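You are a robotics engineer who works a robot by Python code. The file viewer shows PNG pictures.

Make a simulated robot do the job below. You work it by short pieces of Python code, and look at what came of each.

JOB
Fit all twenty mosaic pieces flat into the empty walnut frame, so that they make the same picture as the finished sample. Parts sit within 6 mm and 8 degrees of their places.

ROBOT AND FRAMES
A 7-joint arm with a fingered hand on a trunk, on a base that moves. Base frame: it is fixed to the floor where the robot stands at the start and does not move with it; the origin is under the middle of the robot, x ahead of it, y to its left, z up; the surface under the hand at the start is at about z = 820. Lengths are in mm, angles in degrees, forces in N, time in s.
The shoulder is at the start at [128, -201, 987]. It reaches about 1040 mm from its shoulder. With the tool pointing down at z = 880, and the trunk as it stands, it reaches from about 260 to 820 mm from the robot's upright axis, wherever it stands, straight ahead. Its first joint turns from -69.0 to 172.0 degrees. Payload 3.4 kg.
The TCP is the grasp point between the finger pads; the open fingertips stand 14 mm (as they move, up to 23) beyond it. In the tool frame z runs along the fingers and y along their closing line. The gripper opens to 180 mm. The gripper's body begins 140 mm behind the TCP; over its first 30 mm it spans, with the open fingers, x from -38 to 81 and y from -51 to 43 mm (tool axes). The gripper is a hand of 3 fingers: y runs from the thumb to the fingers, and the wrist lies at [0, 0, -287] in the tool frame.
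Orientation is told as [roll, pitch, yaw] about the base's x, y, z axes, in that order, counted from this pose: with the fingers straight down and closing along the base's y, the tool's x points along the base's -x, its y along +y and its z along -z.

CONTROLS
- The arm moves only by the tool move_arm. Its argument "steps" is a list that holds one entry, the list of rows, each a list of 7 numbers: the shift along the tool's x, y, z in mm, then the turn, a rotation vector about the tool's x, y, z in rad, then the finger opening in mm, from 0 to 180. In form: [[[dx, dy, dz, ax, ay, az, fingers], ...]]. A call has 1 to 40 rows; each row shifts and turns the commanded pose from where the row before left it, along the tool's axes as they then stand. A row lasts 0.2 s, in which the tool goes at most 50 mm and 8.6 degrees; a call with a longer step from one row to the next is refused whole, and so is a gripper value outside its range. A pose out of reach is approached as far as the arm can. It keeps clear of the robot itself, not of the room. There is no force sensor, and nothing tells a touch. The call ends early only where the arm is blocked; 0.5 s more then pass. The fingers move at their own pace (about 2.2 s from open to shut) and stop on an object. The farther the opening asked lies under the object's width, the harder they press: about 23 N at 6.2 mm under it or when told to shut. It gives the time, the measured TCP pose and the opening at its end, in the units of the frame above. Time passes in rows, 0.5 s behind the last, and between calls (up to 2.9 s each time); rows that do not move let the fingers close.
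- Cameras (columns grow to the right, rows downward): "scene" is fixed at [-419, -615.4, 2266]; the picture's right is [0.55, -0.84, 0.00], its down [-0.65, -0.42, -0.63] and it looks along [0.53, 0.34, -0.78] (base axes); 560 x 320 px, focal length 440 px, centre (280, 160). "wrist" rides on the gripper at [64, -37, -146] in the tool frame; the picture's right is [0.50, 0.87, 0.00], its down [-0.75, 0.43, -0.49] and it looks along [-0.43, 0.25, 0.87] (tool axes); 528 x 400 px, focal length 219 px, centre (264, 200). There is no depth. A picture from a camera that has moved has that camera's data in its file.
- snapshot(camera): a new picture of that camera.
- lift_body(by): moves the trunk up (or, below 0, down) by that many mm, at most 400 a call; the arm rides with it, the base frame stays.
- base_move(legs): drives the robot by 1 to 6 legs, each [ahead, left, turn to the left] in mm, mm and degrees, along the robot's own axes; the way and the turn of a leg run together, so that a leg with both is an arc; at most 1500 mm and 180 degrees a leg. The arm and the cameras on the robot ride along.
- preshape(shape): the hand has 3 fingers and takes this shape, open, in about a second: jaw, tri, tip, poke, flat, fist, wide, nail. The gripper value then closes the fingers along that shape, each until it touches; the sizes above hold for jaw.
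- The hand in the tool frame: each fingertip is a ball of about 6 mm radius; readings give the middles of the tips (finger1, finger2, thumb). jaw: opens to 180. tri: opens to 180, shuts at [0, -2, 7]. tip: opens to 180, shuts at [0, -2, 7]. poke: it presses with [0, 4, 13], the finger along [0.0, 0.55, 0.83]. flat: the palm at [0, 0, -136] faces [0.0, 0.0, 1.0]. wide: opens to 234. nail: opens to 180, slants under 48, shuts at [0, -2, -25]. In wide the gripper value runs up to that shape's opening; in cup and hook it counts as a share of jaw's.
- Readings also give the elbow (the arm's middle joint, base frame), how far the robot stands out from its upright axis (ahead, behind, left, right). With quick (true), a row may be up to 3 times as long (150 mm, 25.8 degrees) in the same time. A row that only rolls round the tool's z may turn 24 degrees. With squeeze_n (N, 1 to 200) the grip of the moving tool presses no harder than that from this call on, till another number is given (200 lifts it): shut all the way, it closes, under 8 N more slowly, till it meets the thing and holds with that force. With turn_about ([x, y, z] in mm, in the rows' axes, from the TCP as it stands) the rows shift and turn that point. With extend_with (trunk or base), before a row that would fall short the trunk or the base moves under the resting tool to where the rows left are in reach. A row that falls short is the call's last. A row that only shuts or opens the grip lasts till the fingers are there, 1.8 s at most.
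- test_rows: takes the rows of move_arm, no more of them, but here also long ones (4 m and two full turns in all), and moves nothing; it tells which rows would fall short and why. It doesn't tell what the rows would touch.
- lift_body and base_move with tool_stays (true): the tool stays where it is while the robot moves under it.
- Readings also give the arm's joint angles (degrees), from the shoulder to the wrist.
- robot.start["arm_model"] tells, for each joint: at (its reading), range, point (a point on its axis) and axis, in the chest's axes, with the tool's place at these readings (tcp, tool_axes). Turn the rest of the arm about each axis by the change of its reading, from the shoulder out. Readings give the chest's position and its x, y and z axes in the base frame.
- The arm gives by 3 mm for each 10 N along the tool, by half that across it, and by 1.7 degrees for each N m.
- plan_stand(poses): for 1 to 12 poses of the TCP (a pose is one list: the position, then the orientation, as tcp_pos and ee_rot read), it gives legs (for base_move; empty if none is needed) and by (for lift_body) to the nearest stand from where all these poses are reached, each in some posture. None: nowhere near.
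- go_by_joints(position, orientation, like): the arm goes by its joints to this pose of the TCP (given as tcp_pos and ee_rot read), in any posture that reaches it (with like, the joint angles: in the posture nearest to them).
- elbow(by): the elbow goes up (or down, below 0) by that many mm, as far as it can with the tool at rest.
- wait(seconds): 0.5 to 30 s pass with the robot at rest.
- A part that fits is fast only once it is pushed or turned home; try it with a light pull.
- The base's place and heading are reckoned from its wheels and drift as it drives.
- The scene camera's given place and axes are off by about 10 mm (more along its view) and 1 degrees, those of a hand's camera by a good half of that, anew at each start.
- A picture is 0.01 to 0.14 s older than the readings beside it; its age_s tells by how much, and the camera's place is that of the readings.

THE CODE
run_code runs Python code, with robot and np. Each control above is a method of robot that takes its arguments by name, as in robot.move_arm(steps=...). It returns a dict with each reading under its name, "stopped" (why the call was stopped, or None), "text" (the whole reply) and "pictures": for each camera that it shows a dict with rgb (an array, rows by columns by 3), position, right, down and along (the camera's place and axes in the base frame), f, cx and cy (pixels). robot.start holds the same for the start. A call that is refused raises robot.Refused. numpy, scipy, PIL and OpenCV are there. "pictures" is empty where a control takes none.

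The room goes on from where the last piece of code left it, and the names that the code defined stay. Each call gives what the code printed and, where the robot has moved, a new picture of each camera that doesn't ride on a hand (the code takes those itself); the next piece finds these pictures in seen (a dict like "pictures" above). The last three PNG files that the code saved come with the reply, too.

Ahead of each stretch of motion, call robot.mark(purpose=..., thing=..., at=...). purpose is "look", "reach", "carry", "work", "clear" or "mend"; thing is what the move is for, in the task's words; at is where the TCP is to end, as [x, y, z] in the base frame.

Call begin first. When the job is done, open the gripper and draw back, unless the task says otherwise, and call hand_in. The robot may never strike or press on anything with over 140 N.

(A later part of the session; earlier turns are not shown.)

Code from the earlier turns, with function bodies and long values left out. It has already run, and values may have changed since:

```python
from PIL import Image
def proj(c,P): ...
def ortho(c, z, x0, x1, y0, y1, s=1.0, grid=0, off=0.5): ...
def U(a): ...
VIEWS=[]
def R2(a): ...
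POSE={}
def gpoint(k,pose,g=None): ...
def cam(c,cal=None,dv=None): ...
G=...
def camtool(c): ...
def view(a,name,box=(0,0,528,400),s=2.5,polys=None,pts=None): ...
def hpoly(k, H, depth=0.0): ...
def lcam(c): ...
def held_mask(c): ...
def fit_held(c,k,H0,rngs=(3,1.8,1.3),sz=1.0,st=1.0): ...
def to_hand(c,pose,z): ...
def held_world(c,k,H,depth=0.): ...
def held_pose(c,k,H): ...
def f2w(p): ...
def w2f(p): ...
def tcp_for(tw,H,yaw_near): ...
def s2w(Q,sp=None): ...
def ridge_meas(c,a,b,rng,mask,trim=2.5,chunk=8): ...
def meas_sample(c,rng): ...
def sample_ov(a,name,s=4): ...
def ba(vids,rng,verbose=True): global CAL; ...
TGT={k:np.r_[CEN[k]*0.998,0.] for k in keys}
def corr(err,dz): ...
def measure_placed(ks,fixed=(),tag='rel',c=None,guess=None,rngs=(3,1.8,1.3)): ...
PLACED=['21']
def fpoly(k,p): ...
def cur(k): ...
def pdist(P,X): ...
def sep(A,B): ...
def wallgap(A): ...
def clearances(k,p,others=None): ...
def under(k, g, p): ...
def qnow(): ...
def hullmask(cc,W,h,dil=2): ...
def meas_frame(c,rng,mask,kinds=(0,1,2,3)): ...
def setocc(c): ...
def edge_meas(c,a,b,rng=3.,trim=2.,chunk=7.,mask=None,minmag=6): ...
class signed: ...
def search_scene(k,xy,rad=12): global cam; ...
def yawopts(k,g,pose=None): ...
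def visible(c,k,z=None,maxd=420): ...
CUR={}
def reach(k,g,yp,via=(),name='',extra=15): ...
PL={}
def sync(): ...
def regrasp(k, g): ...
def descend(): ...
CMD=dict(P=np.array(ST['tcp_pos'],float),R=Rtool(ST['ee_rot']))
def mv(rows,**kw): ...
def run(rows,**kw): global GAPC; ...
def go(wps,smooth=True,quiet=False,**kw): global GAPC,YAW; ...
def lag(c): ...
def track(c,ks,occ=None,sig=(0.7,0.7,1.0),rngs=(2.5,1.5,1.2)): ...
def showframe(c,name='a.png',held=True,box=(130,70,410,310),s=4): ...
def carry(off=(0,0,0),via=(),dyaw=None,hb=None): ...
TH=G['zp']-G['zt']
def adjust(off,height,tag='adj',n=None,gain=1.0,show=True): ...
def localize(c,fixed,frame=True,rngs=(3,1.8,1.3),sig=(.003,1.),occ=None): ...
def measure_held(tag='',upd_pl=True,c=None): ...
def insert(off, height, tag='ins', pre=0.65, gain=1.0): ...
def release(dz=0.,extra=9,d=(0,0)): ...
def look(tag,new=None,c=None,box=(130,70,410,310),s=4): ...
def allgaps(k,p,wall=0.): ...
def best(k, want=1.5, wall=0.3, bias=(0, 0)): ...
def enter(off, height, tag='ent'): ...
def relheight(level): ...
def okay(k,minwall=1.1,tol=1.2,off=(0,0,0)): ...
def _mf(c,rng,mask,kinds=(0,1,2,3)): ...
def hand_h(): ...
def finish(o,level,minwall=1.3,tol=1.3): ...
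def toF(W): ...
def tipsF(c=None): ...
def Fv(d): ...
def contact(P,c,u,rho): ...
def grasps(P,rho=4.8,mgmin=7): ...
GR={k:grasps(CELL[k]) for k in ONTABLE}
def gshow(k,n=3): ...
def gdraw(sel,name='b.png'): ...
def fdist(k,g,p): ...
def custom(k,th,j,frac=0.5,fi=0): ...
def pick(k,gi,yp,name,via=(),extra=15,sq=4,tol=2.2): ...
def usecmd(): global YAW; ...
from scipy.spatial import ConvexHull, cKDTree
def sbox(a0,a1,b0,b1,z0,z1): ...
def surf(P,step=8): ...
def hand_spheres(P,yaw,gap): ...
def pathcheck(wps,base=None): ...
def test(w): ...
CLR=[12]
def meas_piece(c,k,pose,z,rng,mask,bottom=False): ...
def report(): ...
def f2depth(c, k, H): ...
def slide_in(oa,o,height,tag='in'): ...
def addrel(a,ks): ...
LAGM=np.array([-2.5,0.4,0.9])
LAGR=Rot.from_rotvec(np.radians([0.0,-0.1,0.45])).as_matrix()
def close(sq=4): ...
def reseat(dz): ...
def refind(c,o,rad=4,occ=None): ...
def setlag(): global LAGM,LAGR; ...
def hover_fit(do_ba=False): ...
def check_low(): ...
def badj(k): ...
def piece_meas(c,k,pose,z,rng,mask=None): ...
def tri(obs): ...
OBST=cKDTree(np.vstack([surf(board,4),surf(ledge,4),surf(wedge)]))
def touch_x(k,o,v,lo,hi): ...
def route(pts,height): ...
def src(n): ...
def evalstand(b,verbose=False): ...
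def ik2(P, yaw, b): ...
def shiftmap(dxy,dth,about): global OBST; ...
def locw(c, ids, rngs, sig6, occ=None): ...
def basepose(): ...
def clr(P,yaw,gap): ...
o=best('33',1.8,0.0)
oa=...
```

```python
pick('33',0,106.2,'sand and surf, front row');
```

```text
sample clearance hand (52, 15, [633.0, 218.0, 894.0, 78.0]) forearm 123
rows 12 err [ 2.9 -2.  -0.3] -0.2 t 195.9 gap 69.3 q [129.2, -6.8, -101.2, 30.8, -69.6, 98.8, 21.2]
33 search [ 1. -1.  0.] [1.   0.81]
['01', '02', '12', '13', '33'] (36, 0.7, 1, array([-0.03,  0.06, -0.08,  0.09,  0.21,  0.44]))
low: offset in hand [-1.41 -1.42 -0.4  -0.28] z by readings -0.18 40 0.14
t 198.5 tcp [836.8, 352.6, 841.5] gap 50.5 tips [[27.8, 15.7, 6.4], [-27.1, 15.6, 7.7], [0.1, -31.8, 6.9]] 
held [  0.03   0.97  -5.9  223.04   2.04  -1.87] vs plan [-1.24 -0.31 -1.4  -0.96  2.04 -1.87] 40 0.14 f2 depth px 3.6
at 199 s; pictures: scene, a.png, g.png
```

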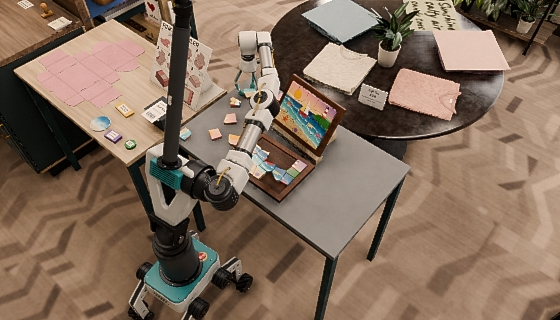

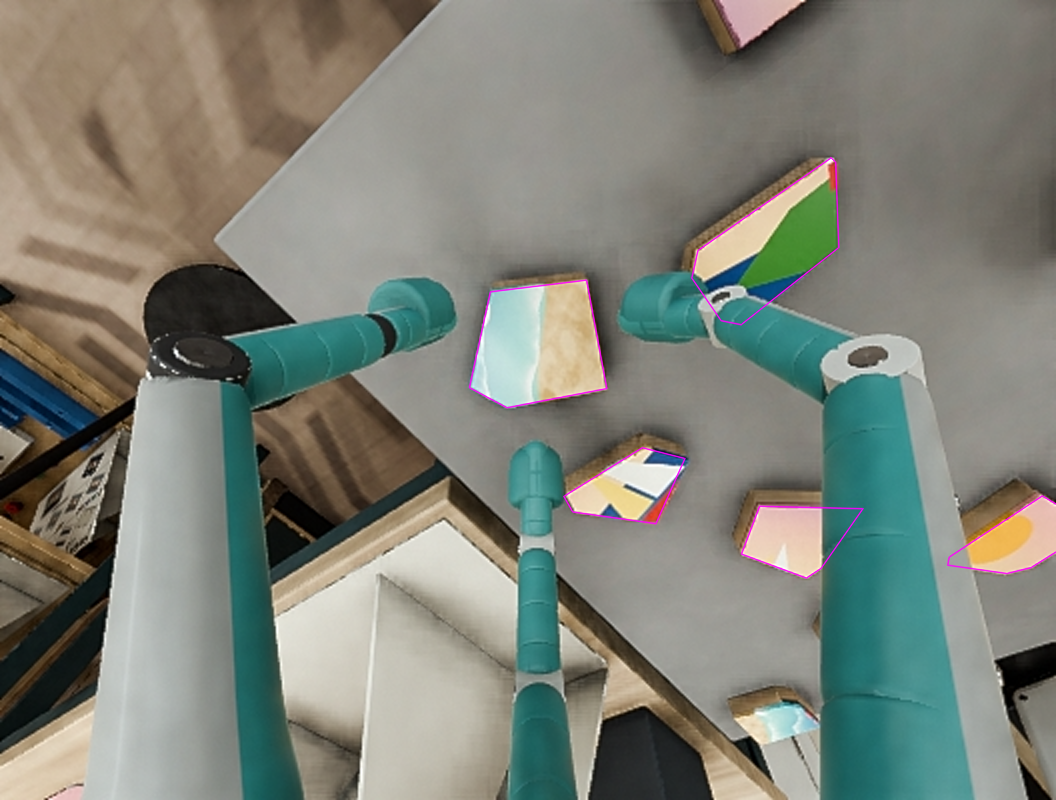

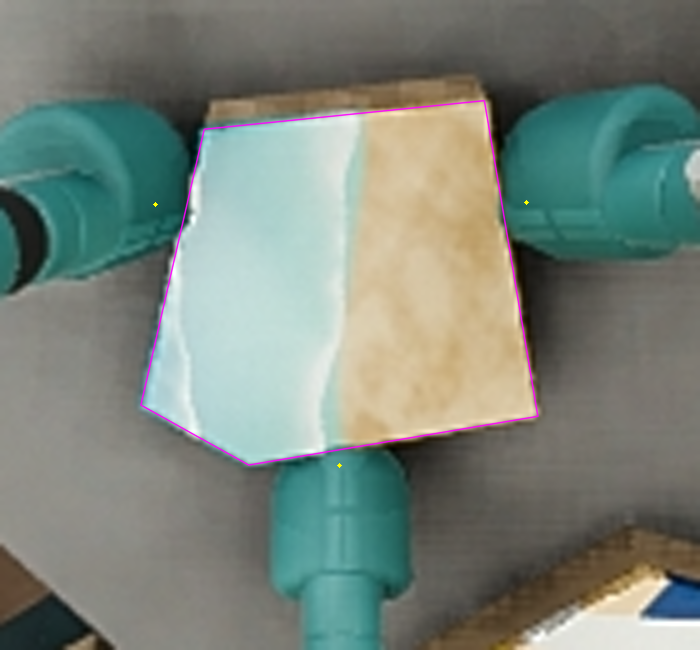

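```python
_mh=measure_held
def measure_held(tag='',upd_pl=True,c=None):
    if CUR.get('Hzk')==CUR['k']:
        H=CUR['H'].copy(); dz=CUR['Hz']-H[2]; H[:2]+=U(210)*dz*0.48; H[2]=CUR['Hz']; CUR['H']=H
    return _mh(tag,upd_pl,c)
def pinz():
    c=VIEWS[-1]; z=0.5*(camtool(c)[0][2]+c['tcp'][2]); CUR['Hz']=float(np.clip(G['zp']-z+0.3,-5.2,-3.5)); CUR['Hzk']=CUR['k']; print('Hz',round(CUR['Hz'],2))
pinz()
oa=np.array([2.5,-4.5,0.]); o=np.array([0.3,0.6,0.]); print(clearances('33',TGT['33']+oa))
c=carry(oa,via=[(640,225)],dyaw=38.5,hb=TH+4.5)
```

```text
Hz -4.5
{'23': 3.43, '32': 2.98, '22': 5.92, 'B': -3.09}
sample clearance hand (58, 15, [645.0, 226.0, 895.0, 78.0]) forearm 106
rows 19 err [-0.8  1.   0.9] -0.3 t 203.0 gap 50.8 q [152.0, 73.9, -99.7, 135.5, -60.7, 103.0, 114.6]
over loc (166, 0.44, 0, array([-0.07,  0.03,  0.19,  0.49,  0.14,  0.73])) lag [-0.72 -0.73  2.26] [-0.79  0.16  0.61] 
  H [ -0.34   0.17  -5.67 223.21   2.02  -0.96] dH [ 0.2 -0.5 -1.2  0.2] 40 0.17 
  off nominal [ 1.82 -7.42  0.16] height 19.5 clear {'32': 2.44, 'B': -6.08} 
  nbr change {'24': ([-0.1, -0.1, -0.5], 18), '23': ([-0.1, 0.1, -0.4], 9), '22': ([-0.8, -0.2, -1.0], 18)}
at 203 s; pictures: scene, a.png
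```

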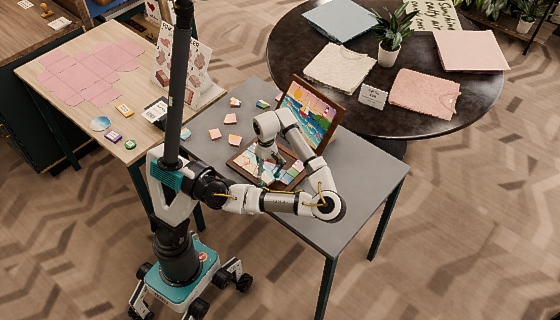

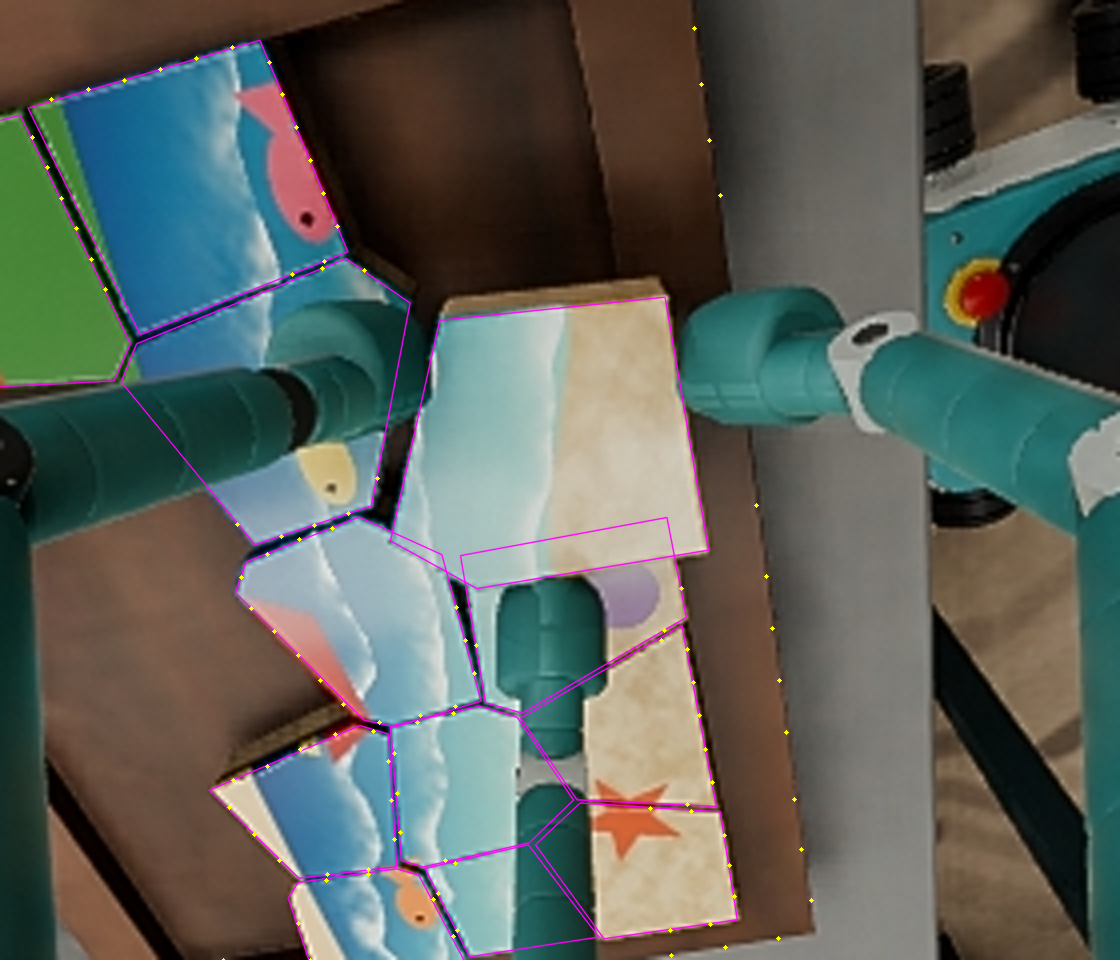

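```python
oa=np.array([2.8,-5.5,0.]); o=np.array([0.3,0.5,0.])
c=slide_in(oa,o,relheight(2)+0.3)
finish(o,2,minwall=1.3,tol=1.3)
```

```text
t 204.7 tcp [451.2, -4.8, 864.5] gap 50.8 tips [[27.8, 15.7, 6.4], [-26.2, 14.9, 6.7], [0.1, -31.8, 6.9]] 
in loc (167, 0.42, 1, array([-0.15,  0.08,  0.02, -0.83, -0.72,  0.26])) lag [-1.15 -0.33  3.17] [-0.62  0.28  0.68] 
  H [ -0.45   0.36  -5.71 224.02   1.72  -0.48] dH [ 0.4  0.5 -1.2  0.8] 40 0.23 
  off nominal [-0.11 -0.19  0.9 ] height 11.1 clear {'23': 1.29, '32': 0.16, '22': 1.45, 'B': 0.82} 
  nbr change {'24': ([-0.0, -0.0, 0.1], 20), '23': ([0.0, -0.1, 0.1], 10), '32': ([-0.2, 0.2, 0.0], 5), '22': ([-0.2, 0.1, -0.8], 14)}
  cmd [ 8.05  0.47 -9.28] got [ 7.68  0.91 -8.32]
tcp over support 16.9
not released
at 205 s; pictures: scene, a.png
```

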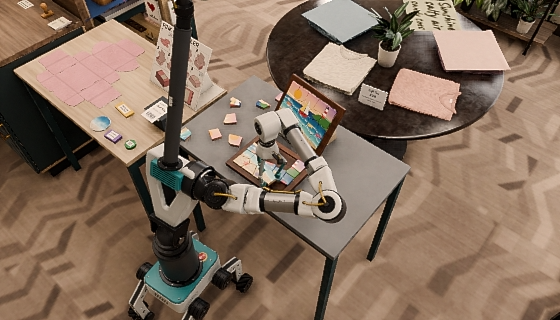

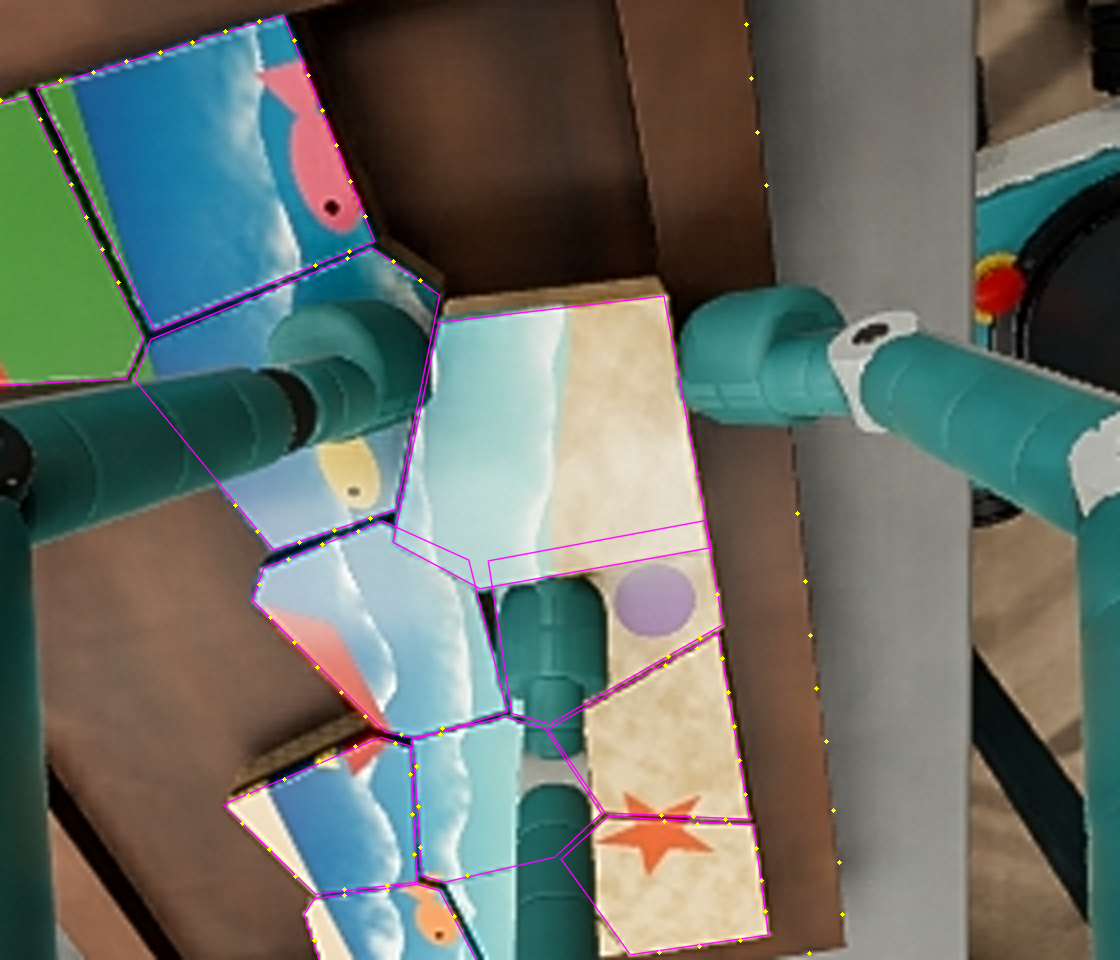

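```python
c=release(dz=-1.0,d=(0.3,1.3))
```

```text
t 205.8 tcp [453.3, -4.8, 864.0] gap 58.6 tips [[30.6, 17.6, 7.9], [-31.0, 17.9, 7.8], [-0.3, -35.9, 6.7]] 
rel33 loc (177, 0.43, 2, array([-0.2 , -0.05,  0.14, -1.16,  0.53,  0.97])) lag [-0.96  0.38  2.76] [-0.6   0.14  0.76]
  flat check: top -2.33 tilt [ 2.1 -3.9] 39 0.13
   21 off [ 0.03 -0.72 -0.64] change [-1.  -0.3 -0.2] (6, 2) 0.08 NOT USED
   30 off [-0.46 -0.24 -0.67] change [-0.5  0.   0.6] (11, 3) 0.06 NOT USED
   14 off [ 0.36 -0.87  0.31] change [ 0.2 -0.4  0.9] (20, 3) 0.11 
   10 off [-1.49  0.57  0.05] change [-0.6 -0.5 -0.3] (12, 4) 0.15 NOT USED
   11 off [-0.89 -0.05 -0.82] change [0.1 0.1 0.6] (18, 5) 0.17 NOT USED
   23 off [ 1.09 -0.24  0.65] change [ 0.2  0.7 -0.3] (14, 5) 0.15 
   22 off [-0.29  0.66  3.84] change [-0.1  0.3 -0.5] (18, 7) 0.21 
   33 off [ 1.96 -0.25  1.29] change [ 0. -0.  0.] (25, 5) 0.29 
  clear {'23': 0.81, '32': 2.56, '22': 3.27, 'B': 0.59}
drop shift [ 2.07 -0.06  0.4 ] in hand [-1.55 -1.37]
at 206 s; pictures: scene, a.png
```

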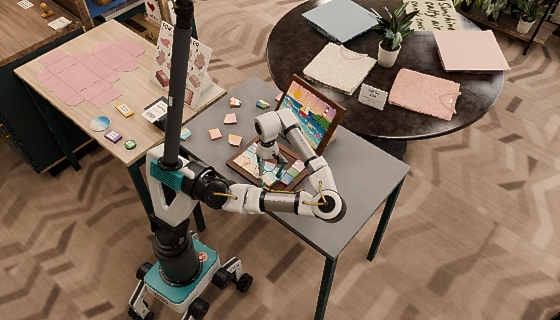

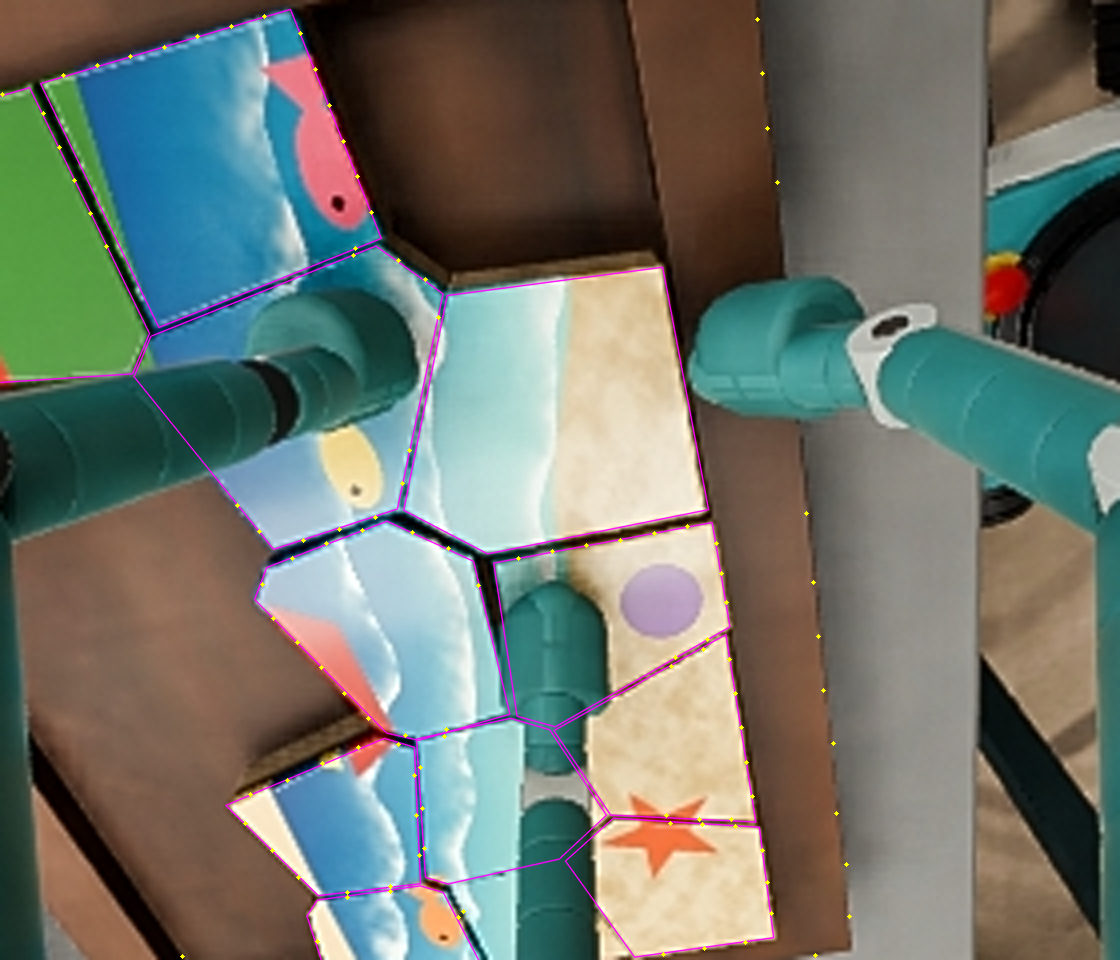

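```python
setlag()
gshow('34',5)
va=[v for v in VIEWS if v['tag']=='standB'][0]; vb=[v for v in VIEWS if v['tag']=='hov20'][0]
ims=[]
for z in (835,900):
    ims.append(np.hstack([ortho(cam(v),z,330,680,380,720,1.6,50) for v in (va,vb)]))
Image.fromarray(np.vstack(ims)).save('a.png')
gdraw([('34',0)])
```

```text
34 # 0 th 14 sc 19.3 gap 50.8 [-14.  -4.  16.] dl 0.0 mg 6.6 gapn 140 to 200 under [1, 2, 1] [(91, 37.2, 126.5, 154, 16), (207, 157.2, 246.5, 34, -104), (509, 277.2, 6.5, -86, 136)]
34 # 11 th 26 sc 39.7 gap 52.3 [-26. -16.   4.] dl 0.0 mg 11.1 gapn 140 to 200 under [2, 2, 1] [(99, 49.2, 138.5, 142, 4), (219, 169.2, 258.5, 22, -116), (521, 289.2, 18.5, -98, 124)]
34 # 12 th 2 sc 39.9 gap 52.1 [-2.  8. 28.] dl 0.0 mg 10.9 gapn 140 to 200 under [1, 2, 1] [(195, 145.2, 234.5, 46, -91), (497, 265.2, -5.5, -74, 149)]
34 # 23 th 60 sc 68.1 gap 59.2 [ 34.  -7. -30.] dl 3.0 mg 5.3 gapn 184 to 2 under [2, 2, 1] [(133, 83.2, 172.5, 108, -30), (253, 203.2, 292.5, -12, -150), (555, 323.2, 52.5, -132, 90)]
34 # 30 th 38 sc 80.0 gap 57.1 [-38.  15.  -8.] dl 3.0 mg 4.7 gapn 173 to 87 under [2, 2, 1] [(111, 61.2, 150.5, 130, -9), (231, 181.2, 270.5, 10, -129), (533, 301.2, 30.5, -110, 111)]
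at 206 s; pictures: a.png, b.png
```

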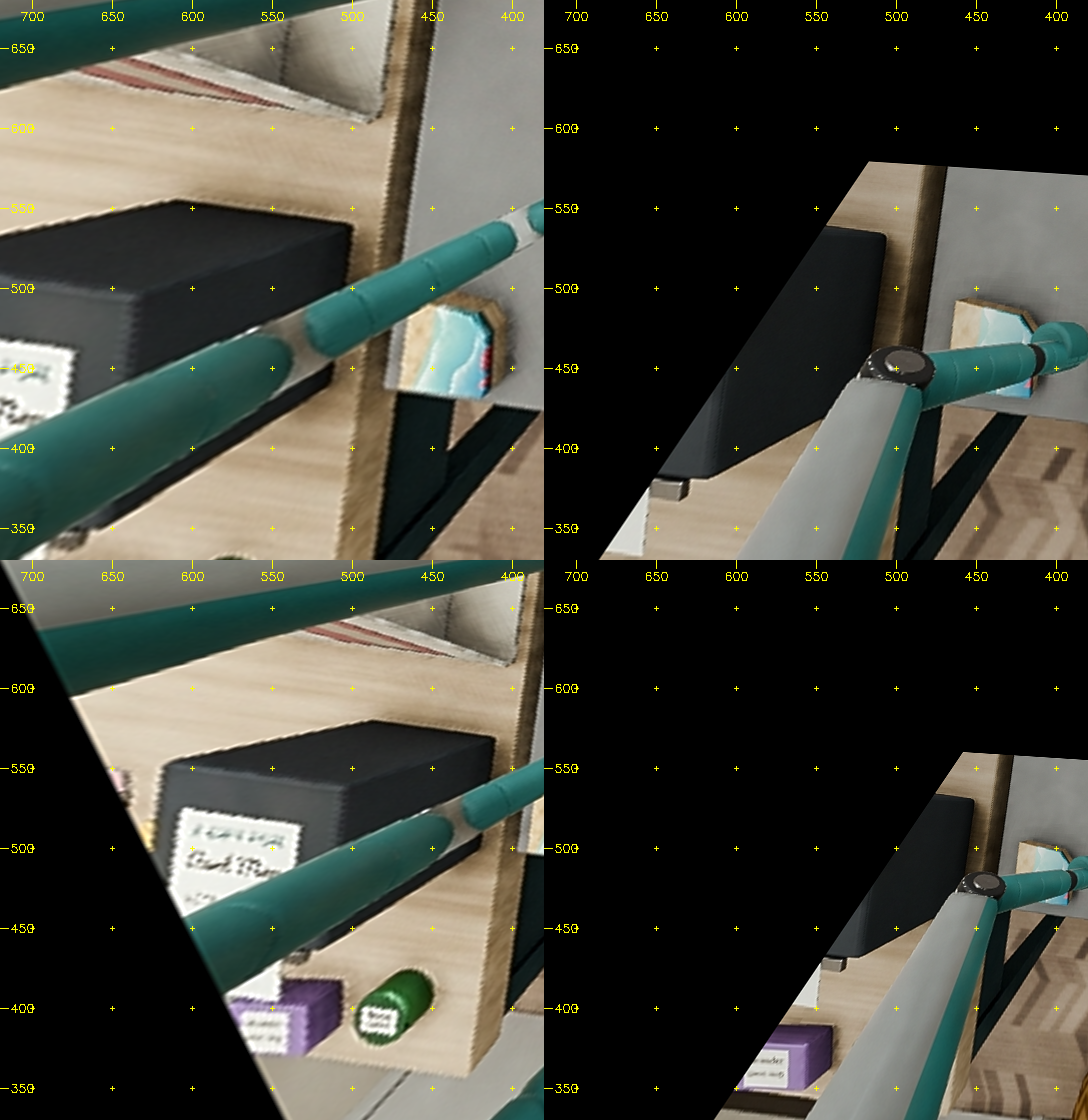

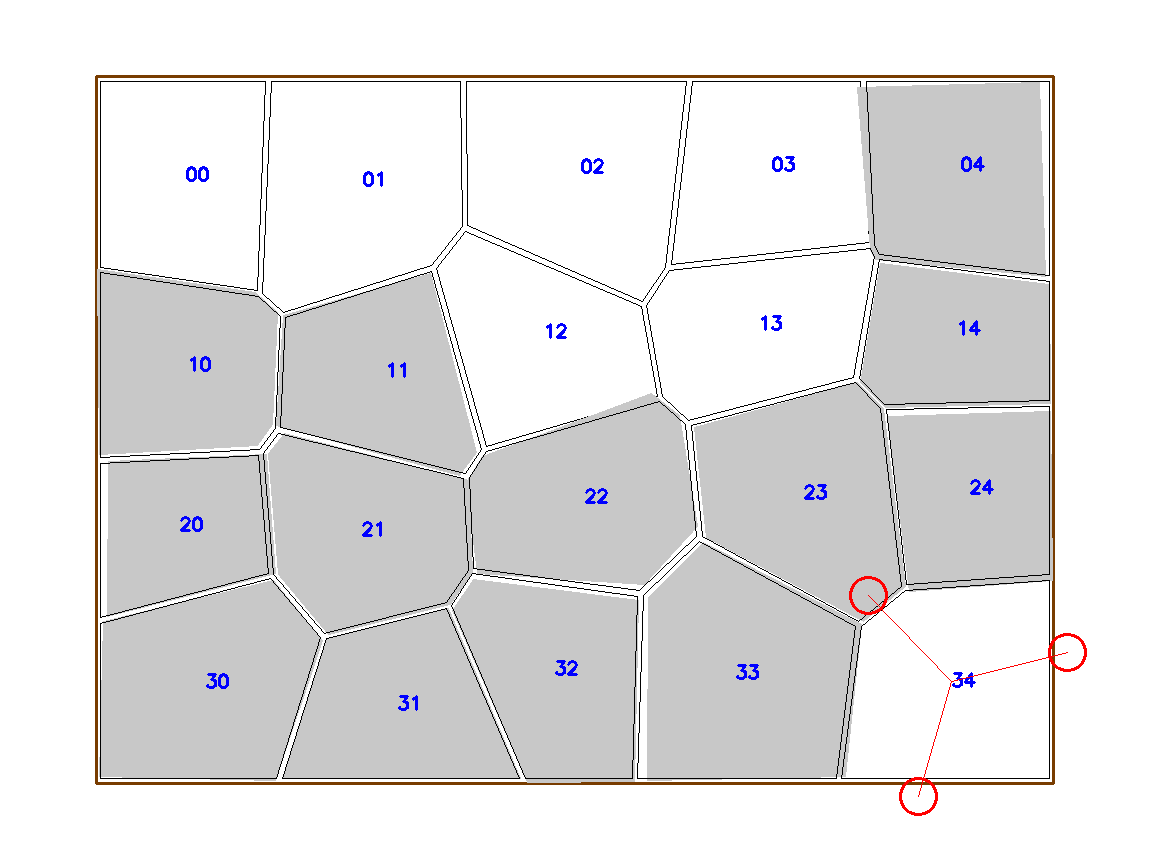

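```python
def wallpts(a,b,z0,z1,st=3):
    a=np.array(a,float); b=np.array(b,float); n=int(np.linalg.norm(b-a)/st)+2
    return np.array([[*(a+(b-a)*t),z] for t in np.linspace(0,1,n) for z in np.arange(z0,z1+.1,st)])
ex_=[wallpts((534,511),(432,521),830,899),wallpts((534,511),(550,610),830,899),wallpts((432,521),(440,610),830,899),wallpts((603,494),(780,471),830,1130,4),wallpts((603,494),(625,650),830,1130,6),wallpts((250,518),(800,448),815,830)]
ex_+= [wallpts((534+i*.16,511+i),(432+i*.1,521+i),899,899) for i in range(0,60,4)]
OBST=cKDTree(np.vstack([OBST.data]+ex_))
def glist(k,n=25,extra=15):
    for i,g in enumerate(GR[k][:n]):
        gp=gpoint(k,POSE[k],g); y=(POSE[k][2]+g['th']-30)%120; op=2*(g['r']-6)+extra
        print(i,'th',g['th'],'sc',round(g['sc'],1),'gap',round(2*(g['r']-6),1),g['ang'].round(0),'dl',g['dl'].max(),'mg',round(g['mg'],1),'gapn',round(g['gapn']),'to',round(g['wide']),'yaw',round(y,1),'clr',[min(clr([*gp,z],y+j,op)[0] for z in(841,857,872)) for j in(0,120,240)],under(k,g,TGT[k]))
glist('34',32); print(POSE['34'])
view(VIEWS.index(vb) if False else [i for i,v in enumerate(VIEWS) if v is vb][0],'a.png',s=2,pts=proj(cam(vb),np.vstack(ex_[:1]+ex_[5:6])[::7]))
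```

```text
0 th 14 sc 19.3 gap 50.8 [-14.  -4.  16.] dl 0.0 mg 6.6 gapn 140 to 200 yaw 37.2 clr [-1, -1, -1] [1, 2, 1]
1 th 12 sc 19.5 gap 50.9 [-12.  -2.  18.] dl 0.0 mg 7.3 gapn 140 to 200 yaw 35.2 clr [-1, -1, -1] [1, 2, 1]
2 th 18 sc 23.2 gap 51.0 [-18.  -8.  12.] dl 0.0 mg 10.0 gapn 140 to 200 yaw 41.2 clr [-1, -1, -1] [1, 2, 1]
3 th 10 sc 23.6 gap 51.0 [-10.  -0.  20.] dl 0.0 mg 8.0 gapn 140 to 200 yaw 33.2 clr [-1, -1, -1] [1, 2, 1]
4 th 16 sc 25.5 gap 50.9 [-16.  -6.  14.] dl 0.0 mg 5.9 gapn 140 to 200 yaw 39.2 clr [-1, -1, -1] [1, 2, 1]
5 th 20 sc 27.3 gap 51.2 [-20. -10.  10.] dl 0.0 mg 10.7 gapn 140 to 200 yaw 43.2 clr [-1, -1, -1] [1, 2, 1]
6 th 8 sc 27.6 gap 51.1 [-8.  2. 22.] dl 0.0 mg 8.7 gapn 140 to 200 yaw 31.2 clr [-1, -1, -1] [1, 2, 1]
7 th 22 sc 31.4 gap 51.5 [-22. -12.   8.] dl 0.0 mg 11.4 gapn 140 to 200 yaw 45.2 clr [-1, -1, -1] [1, 2, 1]
8 th 6 sc 31.7 gap 51.4 [-6.  4. 24.] dl 0.0 mg 9.5 gapn 140 to 200 yaw 29.2 clr [-1, -1, -1] [1, 2, 1]
9 th 24 sc 35.6 gap 51.9 [-24. -14.   6.] dl 0.0 mg 12.1 gapn 140 to 200 yaw 47.2 clr [-1, -1, -1] [1, 2, 1]
10 th 4 sc 35.8 gap 51.7 [-4.  6. 26.] dl 0.0 mg 10.2 gapn 140 to 200 yaw 27.2 clr [-1, -1, -1] [1, 2, 1]
11 th 26 sc 39.7 gap 52.3 [-26. -16.   4.] dl 0.0 mg 11.1 gapn 140 to 200 yaw 49.2 clr [-1, -1, -1] [2, 2, 1]
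12 th 2 sc 39.9 gap 52.1 [-2.  8. 28.] dl 0.0 mg 10.9 gapn 140 to 200 yaw 25.2 clr [-1, -1, -1] [1, 2, 1]
13 th 28 sc 43.8 gap 52.9 [-28. -18.   2.] dl 0.0 mg 9.6 gapn 140 to 200 yaw 51.2 clr [-1, -1, -1] [2, 2, 1]
14 th 0 sc 44.0 gap 52.6 [-0. 10. 30.] dl 0.0 mg 10.7 gapn 140 to 200 yaw 23.2 clr [-1, -1, -1] [1, 2, 2]
15 th 30 sc 47.9 gap 53.5 [-30. -20.   0.] dl 0.0 mg 8.1 gapn 140 to 200 yaw 53.2 clr [-1, -1, -1] [2, 2, 1]
16 th 118 sc 48.2 gap 53.2 [12. 32.  2.] dl 0.0 mg 9.3 gapn 140 to 200 yaw 21.2 clr [-1, -1, -1] [2, 2, 1]
17 th 116 sc 52.3 gap 53.9 [14. 34.  4.] dl 0.0 mg 7.8 gapn 140 to 200 yaw 19.2 clr [0, 0, 0] [2, 2, 1]
18 th 32 sc 54.0 gap 56.1 [-32.  21.  -2.] dl 3.0 mg 8.2 gapn 173 to 87 yaw 55.2 clr [-2, -2, -2] [2, 2, 1]
19 th 32 sc 54.4 gap 54.2 [-32. -22.  -2.] dl 0.0 mg 6.6 gapn 140 to 200 yaw 55.2 clr [-1, -1, -1] [2, 2, 1]
20 th 34 sc 58.1 gap 56.4 [-34.  19.  -4.] dl 3.0 mg 7.0 gapn 173 to 87 yaw 57.2 clr [-2, -2, -2] [2, 2, 1]
21 th 114 sc 60.1 gap 54.7 [16. 36.  6.] dl 0.0 mg 6.4 gapn 140 to 200 yaw 17.2 clr [0, 0, 0] [2, 2, 1]
22 th 34 sc 67.8 gap 55.1 [-34. -24.  -4.] dl 0.0 mg 5.1 gapn 140 to 200 yaw 57.2 clr [-1, -1, -1] [2, 2, 1]
23 th 60 sc 68.1 gap 59.2 [ 34.  -7. -30.] dl 3.0 mg 5.3 gapn 184 to 2 yaw 83.2 clr [0, 0, 0] [2, 2, 1]
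24 th 36 sc 68.8 gap 56.7 [-36.  17.  -6.] dl 3.0 mg 5.9 gapn 173 to 87 yaw 59.2 clr [-2, -2, -2] [2, 2, 1]
25 th 112 sc 69.0 gap 57.1 [-18.  38.   8.] dl 3.0 mg 6.6 gapn 176 to 182 yaw 15.2 clr [0, 0, 0] [2, 2, 1]
26 th 62 sc 70.6 gap 59.1 [ 32.  -9. -32.] dl 3.0 mg 4.9 gapn 184 to 2 yaw 85.2 clr [0, 0, 0] [2, 2, 1]
27 th 112 sc 73.2 gap 55.6 [18. 38.  8.] dl 0.0 mg 4.9 gapn 140 to 200 yaw 15.2 clr [0, 0, 0] [2, 2, 1]
28 th 58 sc 78.8 gap 59.4 [ 36.  -5. -28.] dl 3.0 mg 4.0 gapn 184 to 2 yaw 81.2 clr [-1, -1, -1] [2, 2, 1]
29 th 64 sc 79.1 gap 59.2 [ 30. -11. -34.] dl 3.0 mg 4.1 gapn 184 to 2 yaw 87.2 clr [0, 0, 0] [2, 2, 1]
30 th 38 sc 80.0 gap 57.1 [-38.  15.  -8.] dl 3.0 mg 4.7 gapn 173 to 87 yaw 61.2 clr [-2, -2, -2] [2, 2, 1]
31 th 110 sc 80.0 gap 57.6 [-16.  40.  10.] dl 3.0 mg 5.4 gapn 176 to 182 yaw 13.2 clr [0, 0, 0] [2, 2, 1]
[459.99439206 441.08062949 173.20772681]
at 206 s; pictures: a.png
```

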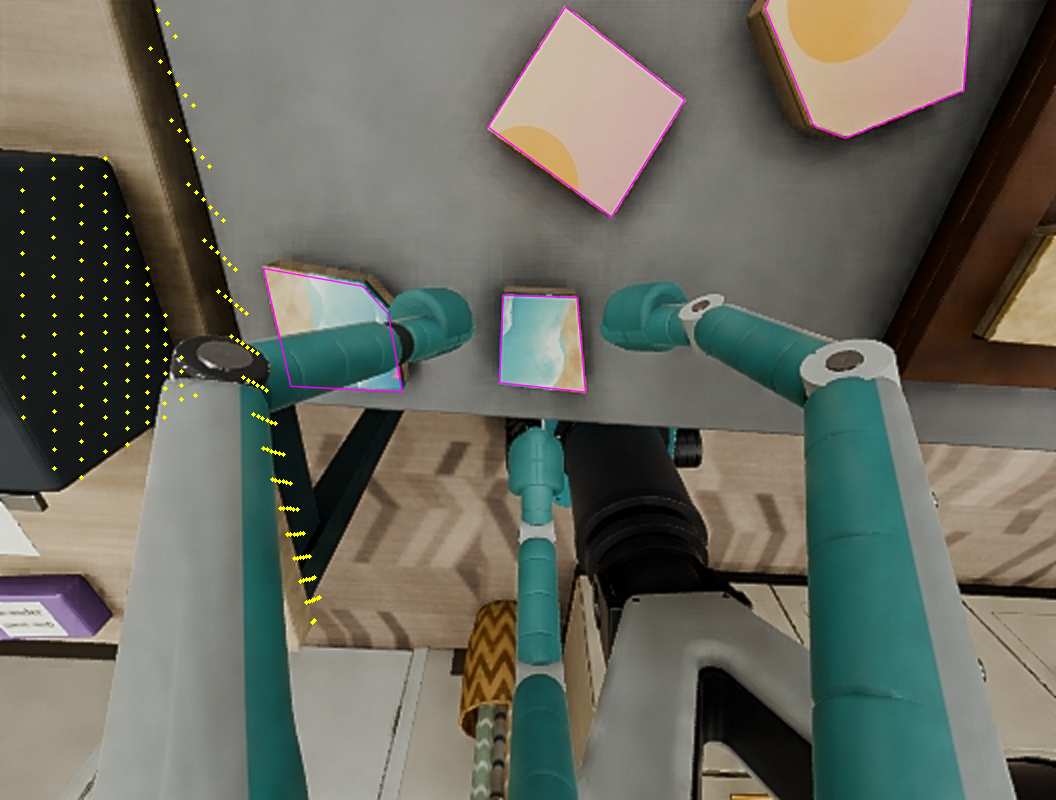

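```python
n_old=len(OBST.data)-sum(len(e) for e in ex_); base_=OBST.data[:n_old].copy(); ex_[5]=wallpts((250,532),(800,462),817,826); OBST=cKDTree(np.vstack([base_]+ex_))
glist('34',20,13)
g=GR['34'][0]; gp=gpoint('34',POSE['34'],g); print(gp,[clr([*gp,z],37.2,64) for z in (841,857,872)])
```

```text
0 th 14 sc 19.3 gap 50.8 [-14.  -4.  16.] dl 0.0 mg 6.6 gapn 140 to 200 yaw 37.2 clr [5, 5, 5] [1, 2, 1]
1 th 12 sc 19.5 gap 50.9 [-12.  -2.  18.] dl 0.0 mg 7.3 gapn 140 to 200 yaw 35.2 clr [6, 6, 6] [1, 2, 1]
2 th 18 sc 23.2 gap 51.0 [-18.  -8.  12.] dl 0.0 mg 10.0 gapn 140 to 200 yaw 41.2 clr [4, 4, 4] [1, 2, 1]
3 th 10 sc 23.6 gap 51.0 [-10.  -0.  20.] dl 0.0 mg 8.0 gapn 140 to 200 yaw 33.2 clr [6, 6, 6] [1, 2, 1]
4 th 16 sc 25.5 gap 50.9 [-16.  -6.  14.] dl 0.0 mg 5.9 gapn 140 to 200 yaw 39.2 clr [5, 5, 5] [1, 2, 1]
5 th 20 sc 27.3 gap 51.2 [-20. -10.  10.] dl 0.0 mg 10.7 gapn 140 to 200 yaw 43.2 clr [4, 4, 4] [1, 2, 1]
6 th 8 sc 27.6 gap 51.1 [-8.  2. 22.] dl 0.0 mg 8.7 gapn 140 to 200 yaw 31.2 clr [7, 7, 7] [1, 2, 1]
7 th 22 sc 31.4 gap 51.5 [-22. -12.   8.] dl 0.0 mg 11.4 gapn 140 to 200 yaw 45.2 clr [4, 4, 4] [1, 2, 1]
8 th 6 sc 31.7 gap 51.4 [-6.  4. 24.] dl 0.0 mg 9.5 gapn 140 to 200 yaw 29.2 clr [7, 7, 7] [1, 2, 1]
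9 th 24 sc 35.6 gap 51.9 [-24. -14.   6.] dl 0.0 mg 12.1 gapn 140 to 200 yaw 47.2 clr [4, 4, 4] [1, 2, 1]
10 th 4 sc 35.8 gap 51.7 [-4.  6. 26.] dl 0.0 mg 10.2 gapn 140 to 200 yaw 27.2 clr [8, 8, 8] [1, 2, 1]
11 th 26 sc 39.7 gap 52.3 [-26. -16.   4.] dl 0.0 mg 11.1 gapn 140 to 200 yaw 49.2 clr [4, 4, 4] [2, 2, 1]
12 th 2 sc 39.9 gap 52.1 [-2.  8. 28.] dl 0.0 mg 10.9 gapn 140 to 200 yaw 25.2 clr [8, 8, 8] [1, 2, 1]
13 th 28 sc 43.8 gap 52.9 [-28. -18.   2.] dl 0.0 mg 9.6 gapn 140 to 200 yaw 51.2 clr [4, 4, 4] [2, 2, 1]
14 th 0 sc 44.0 gap 52.6 [-0. 10. 30.] dl 0.0 mg 10.7 gapn 140 to 200 yaw 23.2 clr [9, 9, 9] [1, 2, 2]
15 th 30 sc 47.9 gap 53.5 [-30. -20.   0.] dl 0.0 mg 8.1 gapn 140 to 200 yaw 53.2 clr [4, 4, 4] [2, 2, 1]
16 th 118 sc 48.2 gap 53.2 [12. 32.  2.] dl 0.0 mg 9.3 gapn 140 to 200 yaw 21.2 clr [10, 10, 10] [2, 2, 1]
17 th 116 sc 52.3 gap 53.9 [14. 34.  4.] dl 0.0 mg 7.8 gapn 140 to 200 yaw 19.2 clr [11, 11, 11] [2, 2, 1]
18 th 32 sc 54.0 gap 56.1 [-32.  21.  -2.] dl 3.0 mg 8.2 gapn 173 to 87 yaw 55.2 clr [2, 2, 2] [2, 2, 1]
19 th 32 sc 54.4 gap 54.2 [-32. -22.  -2.] dl 0.0 mg 6.6 gapn 140 to 200 yaw 55.2 clr [4, 4, 4] [2, 2, 1]
[459.70210156 439.83100844] [(5, 3), (7, 3), (11, 2)]
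at 206 s; pictures: none, as the robot has not moved
```

```python
CLR[0]=6
pick('34',6,31.2,'surf, front right corner',extra=11);
```

```text
sample clearance hand (12, 2, [461.0, 441.0, 872.0, 31.0]) forearm 100
rows 13 err [ 3.2 -0.2  1.7] -0.4 t 209.0 gap 64.0 q [150.3, -3.5, -98.3, 97.0, -51.8, 76.7, 152.2]
34 search [ 0. -1.  0.] [1.   0.86]
['00', '01', '02', '12', '34'] (57, 0.71, 0, array([ 0.  , -0.14,  0.31,  0.03, -0.05,  0.54]))
low: offset in hand [-0.69  0.13 -0.13  0.19] z by readings 0.46 37 0.12
t 211.8 tcp [464.3, 440.3, 841.3] gap 50.7 tips [[25.5, 15.6, 6.9], [-25.2, 16.1, 7.1], [0.3, -31.1, 7.2]] 
held [  0.35   0.04  -4.22 140.48   0.8    1.34] vs plan [ 0.64 -0.52  0.28 -1.52  0.8   1.34] 36 0.13 f2 depth px 2.5
at 212 s; pictures: scene, a.png, g.png
```

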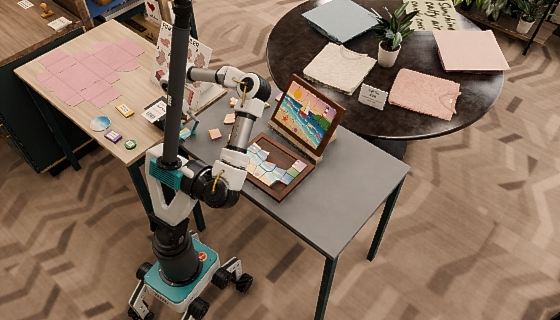

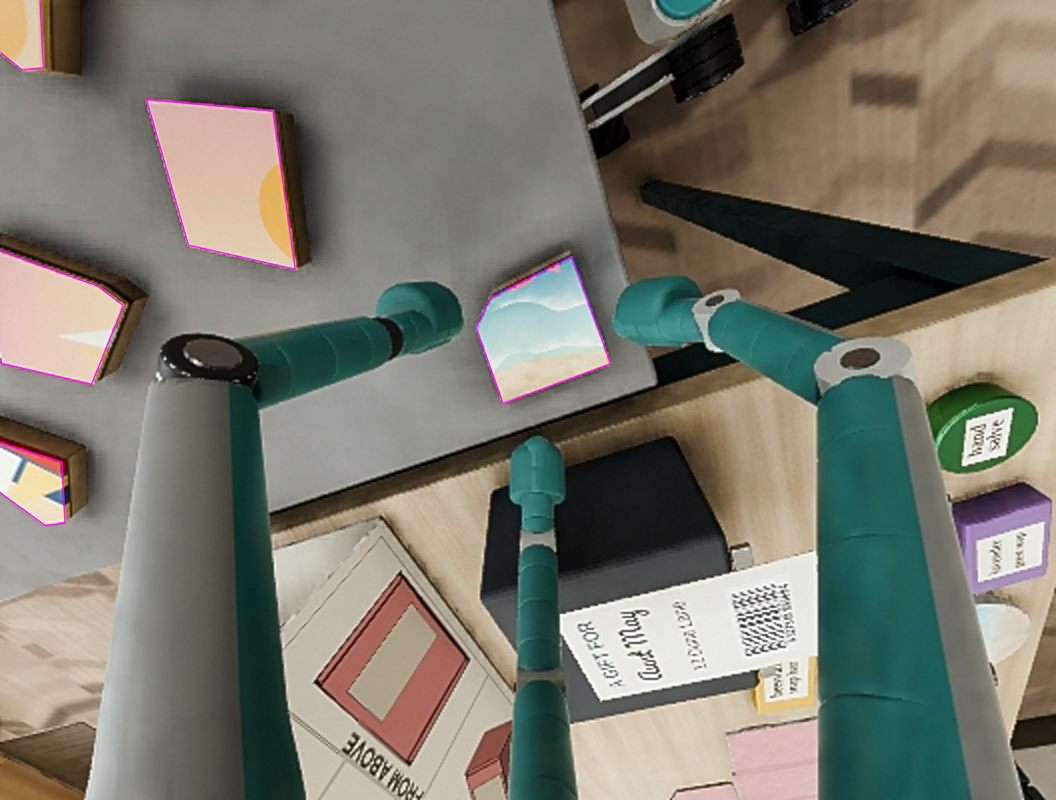

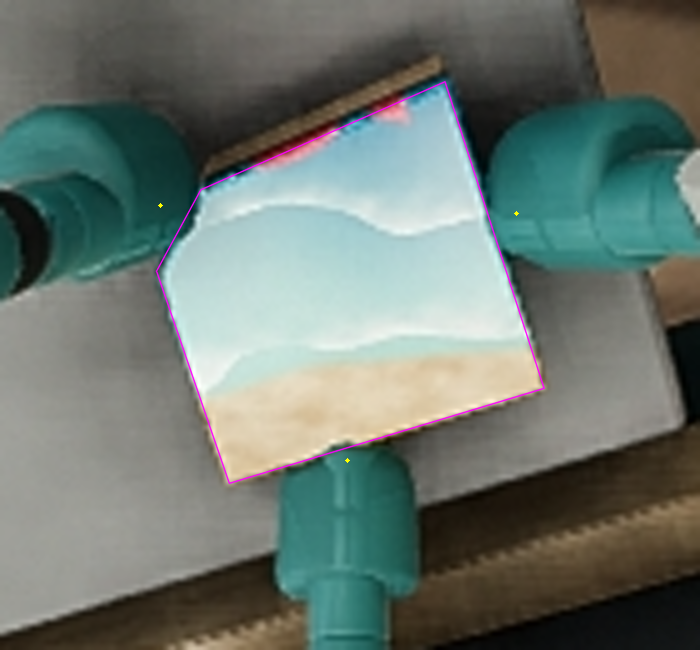

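```python
pinz()
oa=np.array([5.5,-5,0.]); o=np.array([-0.6,0.6,0.]); print(clearances('34',TGT['34']+oa),clearances('34',TGT['34']+o))
c=carry(oa,dyaw=121,hb=TH+4.5)
```

```text
Hz -4.32
{'24': 4.91, '33': 4.97, 'R': -4.07, 'B': -3.58} {'24': -1.14, '23': -0.49, '33': -1.79, 'R': 2.03, 'B': 2.02}
sample clearance hand (12, 3, [465.0, 440.0, 850.0, 32.0]) forearm 93
rows 18 err [-6.  -2.5 -4.2] -0.5 t 215.8 gap 50.4 q [127.3, 87.2, -73.5, 135.4, -64.9, 111.6, 21.6]
over loc (148, 0.52, 0, array([-0.07, -0.06,  0.05, -0.5 , -0.23, -0.34])) lag [-1.39 -1.48  4.56] [-0.16 -0.09  0.5 ] 
  H [  0.11  -0.56  -4.07 139.66   0.02   0.94] dH [-0.3 -0.6  0.3 -0.8] 37 0.12 
  off nominal [  7.9  -11.18  -1.08] height 15.2 clear {'R': -7.0, 'B': -10.25} 
  nbr change {'24': ([0.2, 0.2, -0.2], 26), '23': ([-0.3, -0.2, 0.6], 25), '33': ([-0.2, 0.7, -0.5], 13)}
at 216 s; pictures: scene, a.png
```

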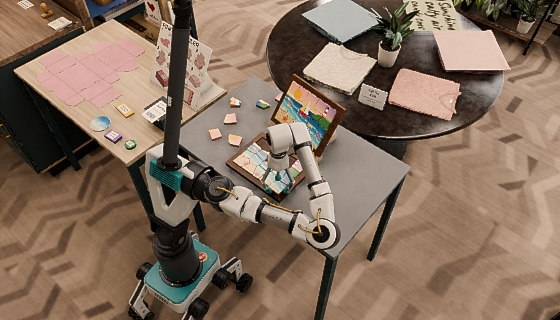

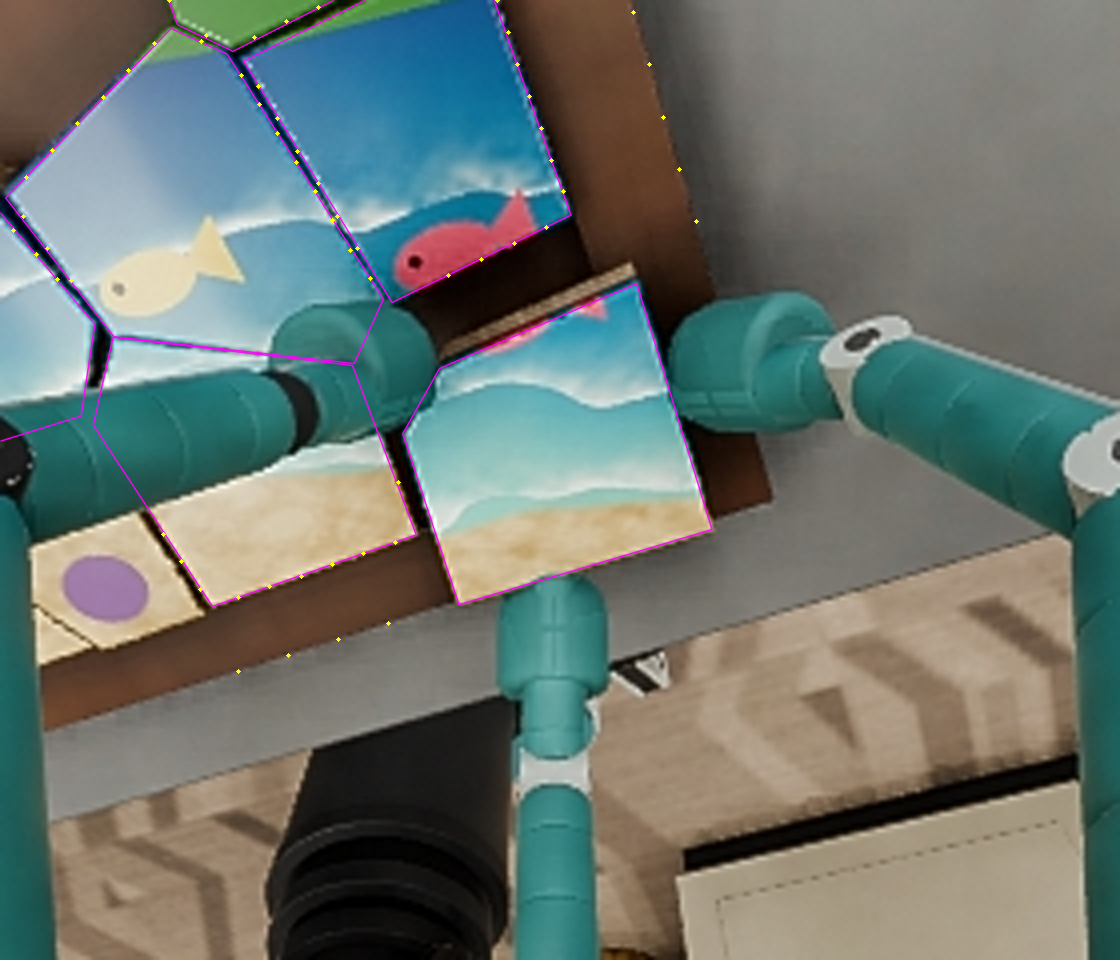

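```python
def setlag():
    global LAGM,LAGR
    CMD['P'],CMD['R']=camtool(VIEWS[-1]); LAGM=np.zeros(3); LAGR=np.eye(3)
oa=np.array([5.5,-6.5,0.]); o=np.array([-0.4,0.4,0.])
print(relheight(2))
c=slide_in(oa,o,relheight(2)+0.2)
```

```text
11.52650103557312
t 217.7 tcp [442.3, -60.6, 862.5] gap 50.4 tips [[27.9, 14.6, 7.4], [-27.2, 15.3, 7.2], [-0.3, -31.8, 7.0]] 
in loc (156, 0.51, 0, array([ 0.01, -0.1 ,  0.09, -1.23,  0.67,  0.73])) lag [-1.56 -0.26  2.4 ] [-0.07 -0.02  0.51] 
  H [  0.22  -0.18  -4.63 139.97   0.8    1.  ] dH [ 0.   0.3 -0.3  0.3] 37 0.1 
  off nominal [-1.5  -0.46  0.32] height 9.0 clear {'24': 0.27, '23': 0.53, '33': 0.06, 'R': 2.8, 'B': 0.8} 
  nbr change {'24': ([-0.1, 0.1, 0.2], 17), '23': ([-0.3, 0.7, -0.0], 23), '33': ([-1.8, 1.0, -0.6], 11)}
  cmd [12.58  6.72 -3.52] got [12.34  8.06 -5.61]
at 218 s; pictures: scene, a.png
```

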